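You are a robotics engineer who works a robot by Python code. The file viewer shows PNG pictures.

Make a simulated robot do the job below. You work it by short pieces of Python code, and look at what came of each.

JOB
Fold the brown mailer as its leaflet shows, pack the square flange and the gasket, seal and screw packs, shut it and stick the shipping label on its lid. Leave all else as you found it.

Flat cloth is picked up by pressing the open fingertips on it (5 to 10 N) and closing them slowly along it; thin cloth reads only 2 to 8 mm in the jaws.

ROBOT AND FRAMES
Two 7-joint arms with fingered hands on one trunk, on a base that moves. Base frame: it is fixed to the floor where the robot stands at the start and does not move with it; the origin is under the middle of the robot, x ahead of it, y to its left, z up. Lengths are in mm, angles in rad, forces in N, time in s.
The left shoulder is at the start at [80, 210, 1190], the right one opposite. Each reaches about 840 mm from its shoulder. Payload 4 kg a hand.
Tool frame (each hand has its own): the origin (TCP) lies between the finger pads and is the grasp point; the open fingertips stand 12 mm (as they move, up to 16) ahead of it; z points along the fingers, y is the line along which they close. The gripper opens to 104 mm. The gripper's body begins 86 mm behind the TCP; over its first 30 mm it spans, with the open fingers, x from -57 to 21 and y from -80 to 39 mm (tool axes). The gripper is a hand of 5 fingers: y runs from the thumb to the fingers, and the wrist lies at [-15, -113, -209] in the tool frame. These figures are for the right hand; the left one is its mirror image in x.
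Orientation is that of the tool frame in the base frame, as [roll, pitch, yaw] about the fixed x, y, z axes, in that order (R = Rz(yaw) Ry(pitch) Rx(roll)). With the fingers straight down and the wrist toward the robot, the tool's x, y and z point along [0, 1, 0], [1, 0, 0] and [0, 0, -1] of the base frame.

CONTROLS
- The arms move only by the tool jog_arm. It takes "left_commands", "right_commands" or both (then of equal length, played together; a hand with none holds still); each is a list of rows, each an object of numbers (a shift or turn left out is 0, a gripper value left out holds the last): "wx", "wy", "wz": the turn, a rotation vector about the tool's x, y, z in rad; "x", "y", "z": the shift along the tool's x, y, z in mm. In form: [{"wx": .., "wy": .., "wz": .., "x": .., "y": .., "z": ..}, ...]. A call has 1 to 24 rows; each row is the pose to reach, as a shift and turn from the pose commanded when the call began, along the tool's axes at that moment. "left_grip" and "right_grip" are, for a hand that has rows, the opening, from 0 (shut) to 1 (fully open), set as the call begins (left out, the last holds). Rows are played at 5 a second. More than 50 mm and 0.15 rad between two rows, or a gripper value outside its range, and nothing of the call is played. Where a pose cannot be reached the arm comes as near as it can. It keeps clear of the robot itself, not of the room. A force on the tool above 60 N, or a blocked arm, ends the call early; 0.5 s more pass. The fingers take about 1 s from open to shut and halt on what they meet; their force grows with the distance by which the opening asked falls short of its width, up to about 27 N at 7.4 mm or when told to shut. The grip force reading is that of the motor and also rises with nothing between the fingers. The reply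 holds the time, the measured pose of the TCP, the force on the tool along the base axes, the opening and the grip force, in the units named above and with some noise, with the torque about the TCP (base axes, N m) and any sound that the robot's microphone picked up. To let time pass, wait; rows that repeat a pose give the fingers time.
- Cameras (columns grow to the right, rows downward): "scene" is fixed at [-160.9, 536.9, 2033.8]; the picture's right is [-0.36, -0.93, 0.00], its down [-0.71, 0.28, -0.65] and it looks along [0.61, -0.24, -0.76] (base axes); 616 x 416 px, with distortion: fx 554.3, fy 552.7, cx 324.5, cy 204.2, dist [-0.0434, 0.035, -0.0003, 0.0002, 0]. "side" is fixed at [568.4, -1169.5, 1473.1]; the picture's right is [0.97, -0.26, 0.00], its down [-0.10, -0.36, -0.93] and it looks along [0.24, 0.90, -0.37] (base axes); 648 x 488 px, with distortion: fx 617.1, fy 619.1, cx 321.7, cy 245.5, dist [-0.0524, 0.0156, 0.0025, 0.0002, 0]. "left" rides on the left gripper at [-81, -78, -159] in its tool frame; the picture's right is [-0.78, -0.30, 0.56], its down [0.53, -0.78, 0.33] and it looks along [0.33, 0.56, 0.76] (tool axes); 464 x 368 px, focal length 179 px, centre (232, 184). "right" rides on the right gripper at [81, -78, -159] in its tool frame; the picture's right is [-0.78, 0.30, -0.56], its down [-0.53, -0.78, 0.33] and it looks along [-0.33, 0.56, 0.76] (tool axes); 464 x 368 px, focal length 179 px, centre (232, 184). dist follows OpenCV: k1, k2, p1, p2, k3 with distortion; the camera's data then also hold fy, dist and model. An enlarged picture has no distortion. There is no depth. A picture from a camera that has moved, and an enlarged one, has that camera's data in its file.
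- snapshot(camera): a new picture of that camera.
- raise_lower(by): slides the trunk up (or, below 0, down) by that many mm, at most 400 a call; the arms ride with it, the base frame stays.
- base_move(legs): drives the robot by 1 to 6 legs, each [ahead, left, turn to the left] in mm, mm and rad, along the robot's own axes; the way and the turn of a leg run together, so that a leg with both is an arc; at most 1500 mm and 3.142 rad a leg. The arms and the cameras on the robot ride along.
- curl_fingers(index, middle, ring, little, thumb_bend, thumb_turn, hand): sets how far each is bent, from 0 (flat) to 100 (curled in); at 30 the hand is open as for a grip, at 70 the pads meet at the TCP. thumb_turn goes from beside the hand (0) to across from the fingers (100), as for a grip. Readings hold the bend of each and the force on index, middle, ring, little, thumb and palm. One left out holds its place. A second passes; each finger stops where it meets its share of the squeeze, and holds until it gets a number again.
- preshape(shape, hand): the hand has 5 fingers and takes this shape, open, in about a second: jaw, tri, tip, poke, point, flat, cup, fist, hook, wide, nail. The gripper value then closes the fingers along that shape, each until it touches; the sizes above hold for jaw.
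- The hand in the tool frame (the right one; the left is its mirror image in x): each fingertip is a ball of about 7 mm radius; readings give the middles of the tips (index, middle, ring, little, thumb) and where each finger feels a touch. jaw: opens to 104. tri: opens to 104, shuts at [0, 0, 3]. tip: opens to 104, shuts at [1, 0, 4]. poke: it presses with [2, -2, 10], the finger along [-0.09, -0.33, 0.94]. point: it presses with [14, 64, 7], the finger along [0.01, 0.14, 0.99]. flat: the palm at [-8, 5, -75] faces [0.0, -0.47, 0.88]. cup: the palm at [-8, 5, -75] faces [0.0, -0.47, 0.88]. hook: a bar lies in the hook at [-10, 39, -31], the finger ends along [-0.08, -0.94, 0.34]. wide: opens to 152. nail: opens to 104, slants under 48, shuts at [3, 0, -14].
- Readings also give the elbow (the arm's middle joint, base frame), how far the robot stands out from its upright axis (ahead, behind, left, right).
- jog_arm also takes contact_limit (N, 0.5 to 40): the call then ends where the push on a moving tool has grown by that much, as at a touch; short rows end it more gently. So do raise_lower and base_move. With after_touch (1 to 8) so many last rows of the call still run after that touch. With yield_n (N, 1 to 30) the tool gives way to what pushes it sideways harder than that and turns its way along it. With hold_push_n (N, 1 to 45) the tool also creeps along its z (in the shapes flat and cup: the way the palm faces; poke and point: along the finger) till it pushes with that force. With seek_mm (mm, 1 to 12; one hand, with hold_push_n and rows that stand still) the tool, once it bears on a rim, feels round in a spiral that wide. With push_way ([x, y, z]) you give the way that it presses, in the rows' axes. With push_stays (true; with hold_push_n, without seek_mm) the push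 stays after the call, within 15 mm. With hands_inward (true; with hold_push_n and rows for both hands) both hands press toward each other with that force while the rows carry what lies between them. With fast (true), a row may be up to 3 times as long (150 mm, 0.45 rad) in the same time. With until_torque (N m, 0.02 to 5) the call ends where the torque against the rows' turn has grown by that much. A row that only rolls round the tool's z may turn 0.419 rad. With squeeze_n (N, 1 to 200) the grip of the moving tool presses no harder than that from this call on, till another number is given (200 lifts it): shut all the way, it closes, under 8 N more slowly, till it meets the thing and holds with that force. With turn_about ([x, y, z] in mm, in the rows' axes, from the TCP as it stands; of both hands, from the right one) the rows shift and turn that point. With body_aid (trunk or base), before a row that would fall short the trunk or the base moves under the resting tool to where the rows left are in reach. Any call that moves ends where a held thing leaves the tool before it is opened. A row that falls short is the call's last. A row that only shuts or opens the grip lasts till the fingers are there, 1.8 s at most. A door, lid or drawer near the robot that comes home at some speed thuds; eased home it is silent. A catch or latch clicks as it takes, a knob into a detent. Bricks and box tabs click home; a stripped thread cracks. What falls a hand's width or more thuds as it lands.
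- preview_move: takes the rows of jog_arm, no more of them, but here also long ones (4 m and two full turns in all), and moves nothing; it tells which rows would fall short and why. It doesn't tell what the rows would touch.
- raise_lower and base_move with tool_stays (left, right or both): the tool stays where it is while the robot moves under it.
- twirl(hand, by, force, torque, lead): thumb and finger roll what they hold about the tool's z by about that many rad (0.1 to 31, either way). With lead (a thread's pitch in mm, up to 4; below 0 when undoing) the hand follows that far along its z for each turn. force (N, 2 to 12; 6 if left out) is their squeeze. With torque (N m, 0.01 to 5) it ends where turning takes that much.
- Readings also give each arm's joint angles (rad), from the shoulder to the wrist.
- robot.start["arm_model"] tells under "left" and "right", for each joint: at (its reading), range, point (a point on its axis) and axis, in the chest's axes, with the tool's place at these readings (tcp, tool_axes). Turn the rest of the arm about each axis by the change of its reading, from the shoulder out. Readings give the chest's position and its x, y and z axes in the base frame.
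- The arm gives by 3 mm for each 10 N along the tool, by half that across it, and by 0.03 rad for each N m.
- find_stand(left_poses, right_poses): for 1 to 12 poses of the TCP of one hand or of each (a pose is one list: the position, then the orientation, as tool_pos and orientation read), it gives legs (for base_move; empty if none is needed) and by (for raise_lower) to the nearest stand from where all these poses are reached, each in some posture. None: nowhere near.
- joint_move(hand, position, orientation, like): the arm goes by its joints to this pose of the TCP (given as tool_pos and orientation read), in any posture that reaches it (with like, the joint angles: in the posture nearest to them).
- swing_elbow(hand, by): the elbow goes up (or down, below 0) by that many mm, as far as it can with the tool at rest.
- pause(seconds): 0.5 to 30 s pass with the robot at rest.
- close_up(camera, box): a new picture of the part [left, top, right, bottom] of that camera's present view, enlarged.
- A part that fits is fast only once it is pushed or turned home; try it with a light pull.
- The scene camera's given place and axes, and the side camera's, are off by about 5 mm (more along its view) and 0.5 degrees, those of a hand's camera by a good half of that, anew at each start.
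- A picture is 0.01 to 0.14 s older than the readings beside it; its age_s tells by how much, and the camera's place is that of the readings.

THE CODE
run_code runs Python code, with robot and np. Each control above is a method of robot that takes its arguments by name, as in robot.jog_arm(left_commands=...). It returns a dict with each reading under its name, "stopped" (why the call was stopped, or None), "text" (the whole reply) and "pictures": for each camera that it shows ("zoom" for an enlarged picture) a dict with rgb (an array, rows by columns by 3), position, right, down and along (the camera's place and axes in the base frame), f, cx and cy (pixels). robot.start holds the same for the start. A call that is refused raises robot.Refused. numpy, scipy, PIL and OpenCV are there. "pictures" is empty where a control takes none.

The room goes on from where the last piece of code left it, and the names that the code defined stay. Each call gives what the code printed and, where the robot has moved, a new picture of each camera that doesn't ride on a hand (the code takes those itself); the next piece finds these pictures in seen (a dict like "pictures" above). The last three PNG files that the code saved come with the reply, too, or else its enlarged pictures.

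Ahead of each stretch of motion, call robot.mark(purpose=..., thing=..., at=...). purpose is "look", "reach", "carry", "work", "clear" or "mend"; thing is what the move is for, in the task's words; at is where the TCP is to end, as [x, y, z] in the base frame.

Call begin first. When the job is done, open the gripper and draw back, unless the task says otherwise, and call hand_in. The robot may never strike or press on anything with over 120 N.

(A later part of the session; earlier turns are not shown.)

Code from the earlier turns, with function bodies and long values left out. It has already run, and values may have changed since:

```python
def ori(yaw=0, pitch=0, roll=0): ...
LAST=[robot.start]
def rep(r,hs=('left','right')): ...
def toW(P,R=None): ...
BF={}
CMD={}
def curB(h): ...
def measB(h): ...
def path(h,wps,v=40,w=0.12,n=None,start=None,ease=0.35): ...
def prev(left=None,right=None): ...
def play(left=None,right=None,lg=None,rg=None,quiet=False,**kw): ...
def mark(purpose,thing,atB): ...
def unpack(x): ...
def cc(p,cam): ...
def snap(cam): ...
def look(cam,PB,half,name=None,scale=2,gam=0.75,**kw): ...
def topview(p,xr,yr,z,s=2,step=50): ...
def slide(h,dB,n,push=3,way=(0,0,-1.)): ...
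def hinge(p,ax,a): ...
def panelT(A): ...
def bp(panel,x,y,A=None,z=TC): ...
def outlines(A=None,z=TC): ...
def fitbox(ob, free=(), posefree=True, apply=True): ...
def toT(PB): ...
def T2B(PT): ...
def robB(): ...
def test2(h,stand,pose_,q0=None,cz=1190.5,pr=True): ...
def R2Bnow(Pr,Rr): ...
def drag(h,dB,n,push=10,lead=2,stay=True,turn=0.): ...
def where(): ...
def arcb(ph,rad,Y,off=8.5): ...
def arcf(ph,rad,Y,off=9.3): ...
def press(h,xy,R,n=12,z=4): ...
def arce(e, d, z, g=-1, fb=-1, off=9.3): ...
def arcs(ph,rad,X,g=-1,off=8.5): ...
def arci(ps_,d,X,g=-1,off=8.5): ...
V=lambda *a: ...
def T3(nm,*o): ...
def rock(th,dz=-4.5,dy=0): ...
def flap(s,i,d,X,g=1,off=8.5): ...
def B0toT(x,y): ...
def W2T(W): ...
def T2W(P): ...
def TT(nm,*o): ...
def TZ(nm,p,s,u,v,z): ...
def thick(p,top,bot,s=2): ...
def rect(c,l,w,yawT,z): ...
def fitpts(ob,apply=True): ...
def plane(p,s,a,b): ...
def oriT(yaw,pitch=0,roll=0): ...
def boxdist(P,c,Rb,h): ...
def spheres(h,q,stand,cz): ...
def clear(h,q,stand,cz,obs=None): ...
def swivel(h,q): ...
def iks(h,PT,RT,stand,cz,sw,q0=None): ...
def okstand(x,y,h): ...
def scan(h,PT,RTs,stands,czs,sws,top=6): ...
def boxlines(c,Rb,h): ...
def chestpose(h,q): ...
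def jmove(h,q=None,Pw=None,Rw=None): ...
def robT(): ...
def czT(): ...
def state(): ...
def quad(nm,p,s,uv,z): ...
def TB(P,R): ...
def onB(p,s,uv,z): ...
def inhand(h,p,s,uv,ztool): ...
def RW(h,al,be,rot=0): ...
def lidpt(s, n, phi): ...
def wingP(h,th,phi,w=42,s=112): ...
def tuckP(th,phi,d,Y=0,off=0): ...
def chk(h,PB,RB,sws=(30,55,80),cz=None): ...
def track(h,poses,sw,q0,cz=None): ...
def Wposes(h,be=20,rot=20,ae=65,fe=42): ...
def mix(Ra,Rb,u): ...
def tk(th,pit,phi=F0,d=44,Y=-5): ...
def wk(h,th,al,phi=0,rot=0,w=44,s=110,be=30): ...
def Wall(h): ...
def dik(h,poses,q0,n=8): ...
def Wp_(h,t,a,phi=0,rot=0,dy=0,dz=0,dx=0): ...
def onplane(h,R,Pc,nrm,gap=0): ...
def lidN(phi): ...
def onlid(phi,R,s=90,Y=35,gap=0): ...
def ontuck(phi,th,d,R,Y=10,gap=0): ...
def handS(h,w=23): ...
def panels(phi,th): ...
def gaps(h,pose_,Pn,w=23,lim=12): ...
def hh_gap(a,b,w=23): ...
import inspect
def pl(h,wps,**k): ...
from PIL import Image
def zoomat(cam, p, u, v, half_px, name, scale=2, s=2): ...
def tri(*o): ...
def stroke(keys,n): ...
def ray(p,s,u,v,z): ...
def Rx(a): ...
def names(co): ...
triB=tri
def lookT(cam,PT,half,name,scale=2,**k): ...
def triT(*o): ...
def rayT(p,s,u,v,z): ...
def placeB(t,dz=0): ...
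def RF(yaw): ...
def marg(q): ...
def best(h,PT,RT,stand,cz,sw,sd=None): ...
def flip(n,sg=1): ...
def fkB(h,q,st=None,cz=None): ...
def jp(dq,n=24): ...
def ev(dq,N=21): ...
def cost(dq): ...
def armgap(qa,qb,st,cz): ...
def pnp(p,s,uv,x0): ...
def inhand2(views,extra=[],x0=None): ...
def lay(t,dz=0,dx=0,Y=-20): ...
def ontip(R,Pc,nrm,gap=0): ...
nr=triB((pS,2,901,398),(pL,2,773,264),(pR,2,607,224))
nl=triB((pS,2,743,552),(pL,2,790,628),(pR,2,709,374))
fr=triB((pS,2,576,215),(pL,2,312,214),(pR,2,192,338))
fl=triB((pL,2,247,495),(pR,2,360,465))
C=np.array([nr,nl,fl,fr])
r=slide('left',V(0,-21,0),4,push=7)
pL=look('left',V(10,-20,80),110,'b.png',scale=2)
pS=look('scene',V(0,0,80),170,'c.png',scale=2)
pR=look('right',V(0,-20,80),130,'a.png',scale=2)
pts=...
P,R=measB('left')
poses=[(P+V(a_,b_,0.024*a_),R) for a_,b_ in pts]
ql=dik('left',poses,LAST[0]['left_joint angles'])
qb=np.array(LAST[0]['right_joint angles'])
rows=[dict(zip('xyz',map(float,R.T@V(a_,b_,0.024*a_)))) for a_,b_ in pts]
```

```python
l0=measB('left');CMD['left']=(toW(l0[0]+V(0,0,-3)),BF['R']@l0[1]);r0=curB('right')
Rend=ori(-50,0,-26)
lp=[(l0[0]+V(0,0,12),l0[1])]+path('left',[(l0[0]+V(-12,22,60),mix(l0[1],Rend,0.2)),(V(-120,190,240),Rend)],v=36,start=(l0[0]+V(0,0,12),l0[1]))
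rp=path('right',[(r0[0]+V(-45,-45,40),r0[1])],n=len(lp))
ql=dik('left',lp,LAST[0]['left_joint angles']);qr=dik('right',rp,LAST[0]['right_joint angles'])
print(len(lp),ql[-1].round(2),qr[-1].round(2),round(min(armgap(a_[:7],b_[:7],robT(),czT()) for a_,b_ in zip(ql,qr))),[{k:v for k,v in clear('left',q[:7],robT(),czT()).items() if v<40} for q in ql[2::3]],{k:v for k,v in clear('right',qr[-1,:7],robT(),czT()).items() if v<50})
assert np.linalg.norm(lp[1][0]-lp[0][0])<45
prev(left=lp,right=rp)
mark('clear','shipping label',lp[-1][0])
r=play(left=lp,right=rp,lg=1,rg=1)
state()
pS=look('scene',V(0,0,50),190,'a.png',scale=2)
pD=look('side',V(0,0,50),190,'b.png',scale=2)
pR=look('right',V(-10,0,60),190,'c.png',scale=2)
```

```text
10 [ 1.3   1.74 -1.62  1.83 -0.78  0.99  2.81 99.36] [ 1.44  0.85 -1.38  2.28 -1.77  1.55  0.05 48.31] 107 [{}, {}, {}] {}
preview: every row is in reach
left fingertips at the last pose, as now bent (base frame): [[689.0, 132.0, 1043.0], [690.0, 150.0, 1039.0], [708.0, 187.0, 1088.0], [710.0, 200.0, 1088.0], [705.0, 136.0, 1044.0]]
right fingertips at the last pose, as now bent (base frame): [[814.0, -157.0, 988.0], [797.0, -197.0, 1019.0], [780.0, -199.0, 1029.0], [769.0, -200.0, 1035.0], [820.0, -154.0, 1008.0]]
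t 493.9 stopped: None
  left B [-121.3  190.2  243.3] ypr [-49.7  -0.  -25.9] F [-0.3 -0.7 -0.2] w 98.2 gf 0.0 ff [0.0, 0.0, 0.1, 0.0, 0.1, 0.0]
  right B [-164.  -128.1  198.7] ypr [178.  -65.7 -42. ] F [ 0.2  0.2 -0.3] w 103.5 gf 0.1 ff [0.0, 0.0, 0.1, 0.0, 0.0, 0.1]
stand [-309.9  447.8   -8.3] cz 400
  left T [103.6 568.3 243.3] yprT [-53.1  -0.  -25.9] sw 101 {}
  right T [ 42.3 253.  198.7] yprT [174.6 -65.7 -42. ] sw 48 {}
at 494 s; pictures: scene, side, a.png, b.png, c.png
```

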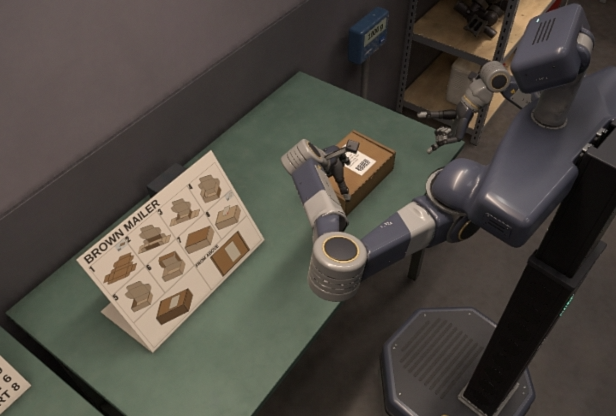

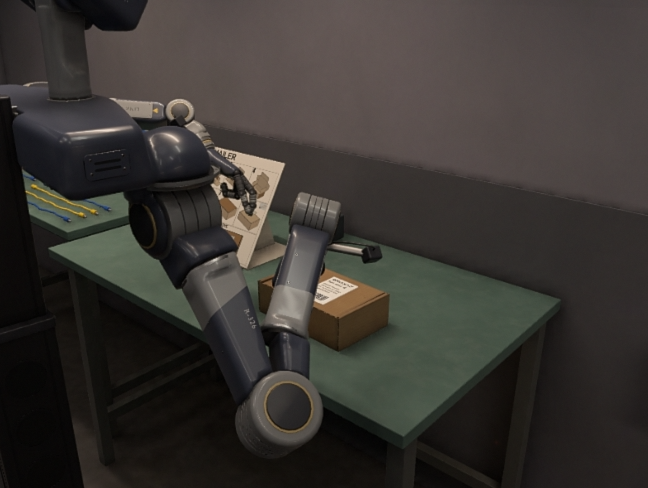

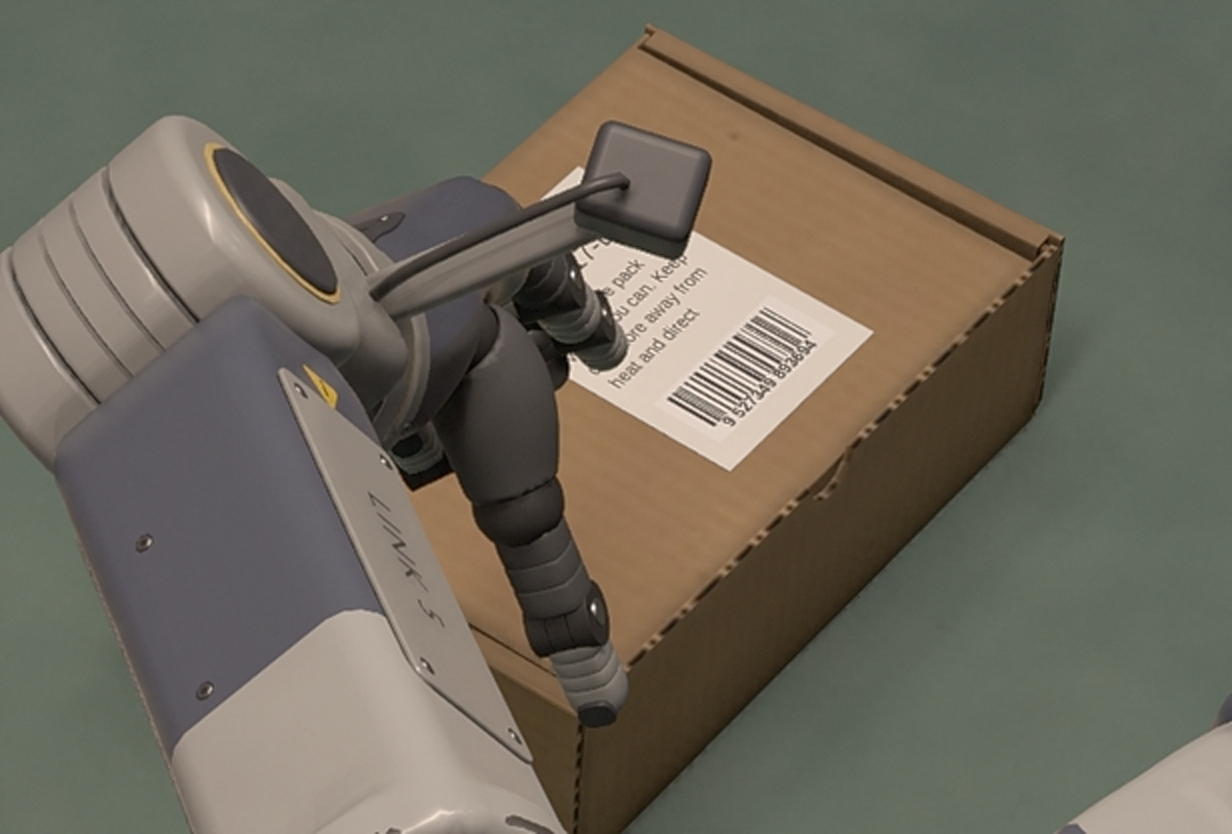

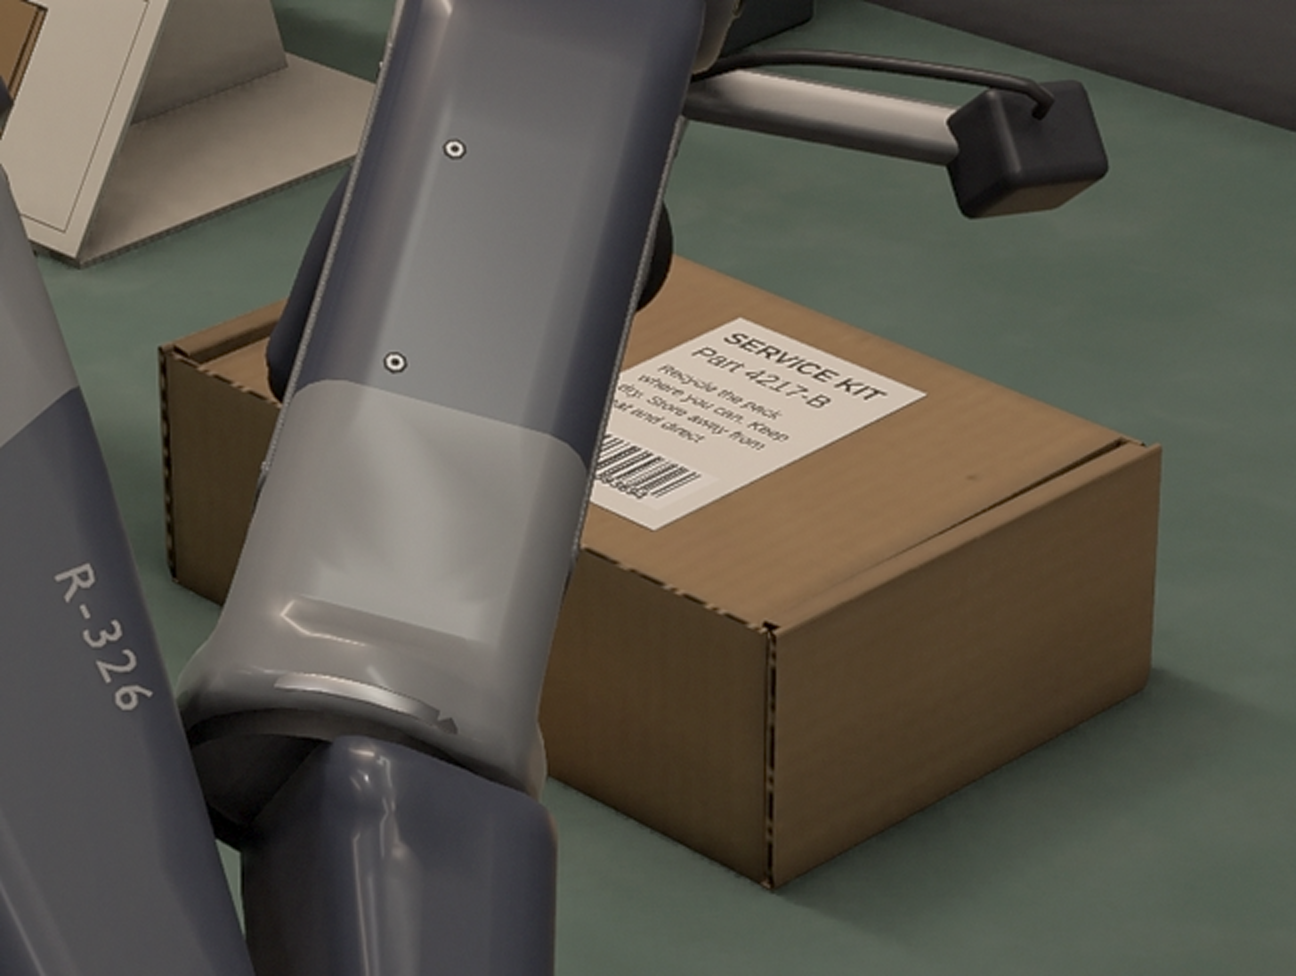

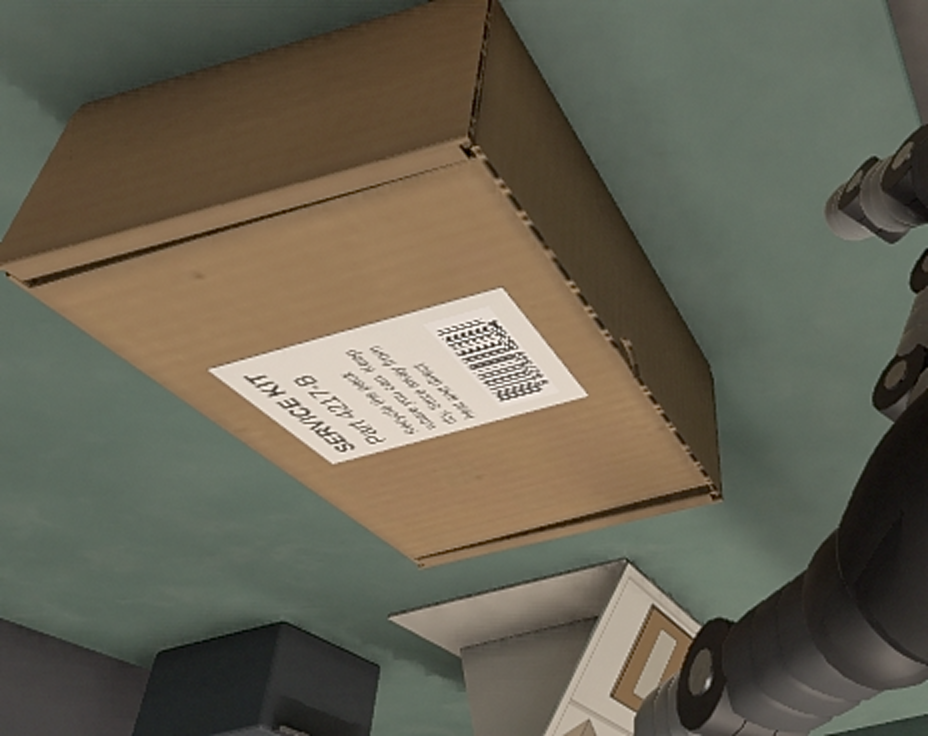

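```python
s0=robot.start['pictures'];a_=snap('scene');b_=snap('side')
top=np.hstack([s0['scene']['rgb'],a_['rgb']]);bot=np.hstack([s0['side']['rgb'],b_['rgb']])
Image.fromarray((255*(top/255.)**0.75).astype('uint8')).save('a.png');Image.fromarray((255*(bot/255.)**0.75).astype('uint8')).save('b.png')
print(triB((pS,2,874,332),(pD,2,654,530),(pR,2,502,288)).round(1),triB((pS,2,579,166),(pD,2,927,395),(pR,2,208,369)).round(1))
```

```text
[-56.6 -57.7  76.5] [ 56.8 -57.9  79.7]
at 494 s; pictures: a.png, b.png
```

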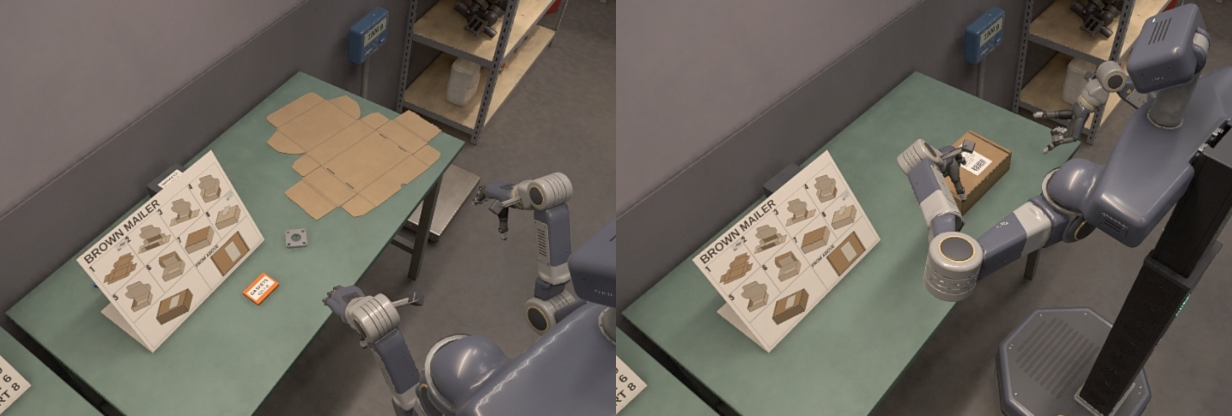

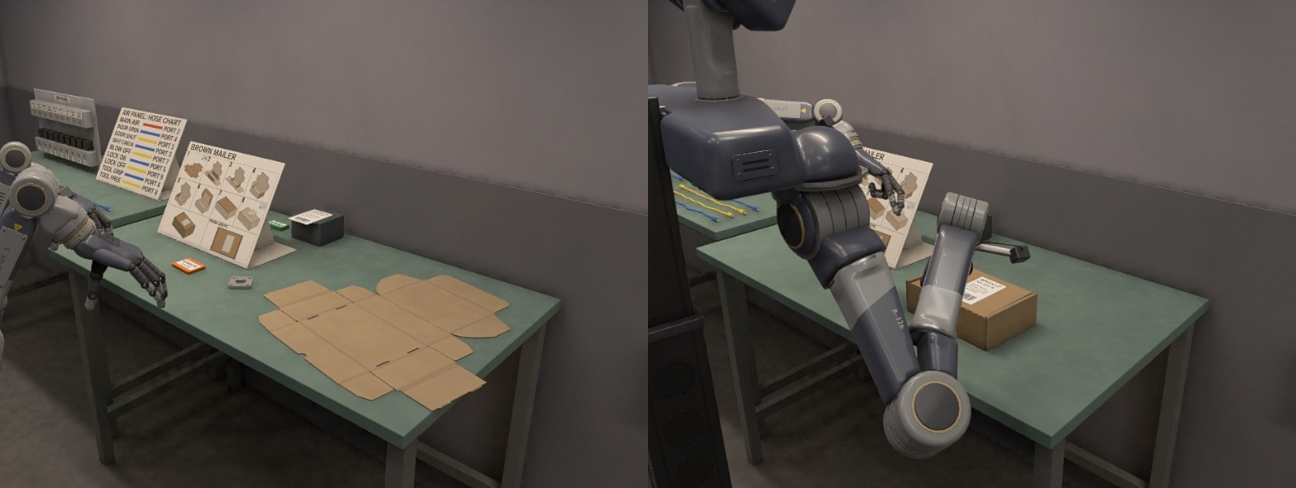

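Request:
hand_in()

```text
Handed in.
```

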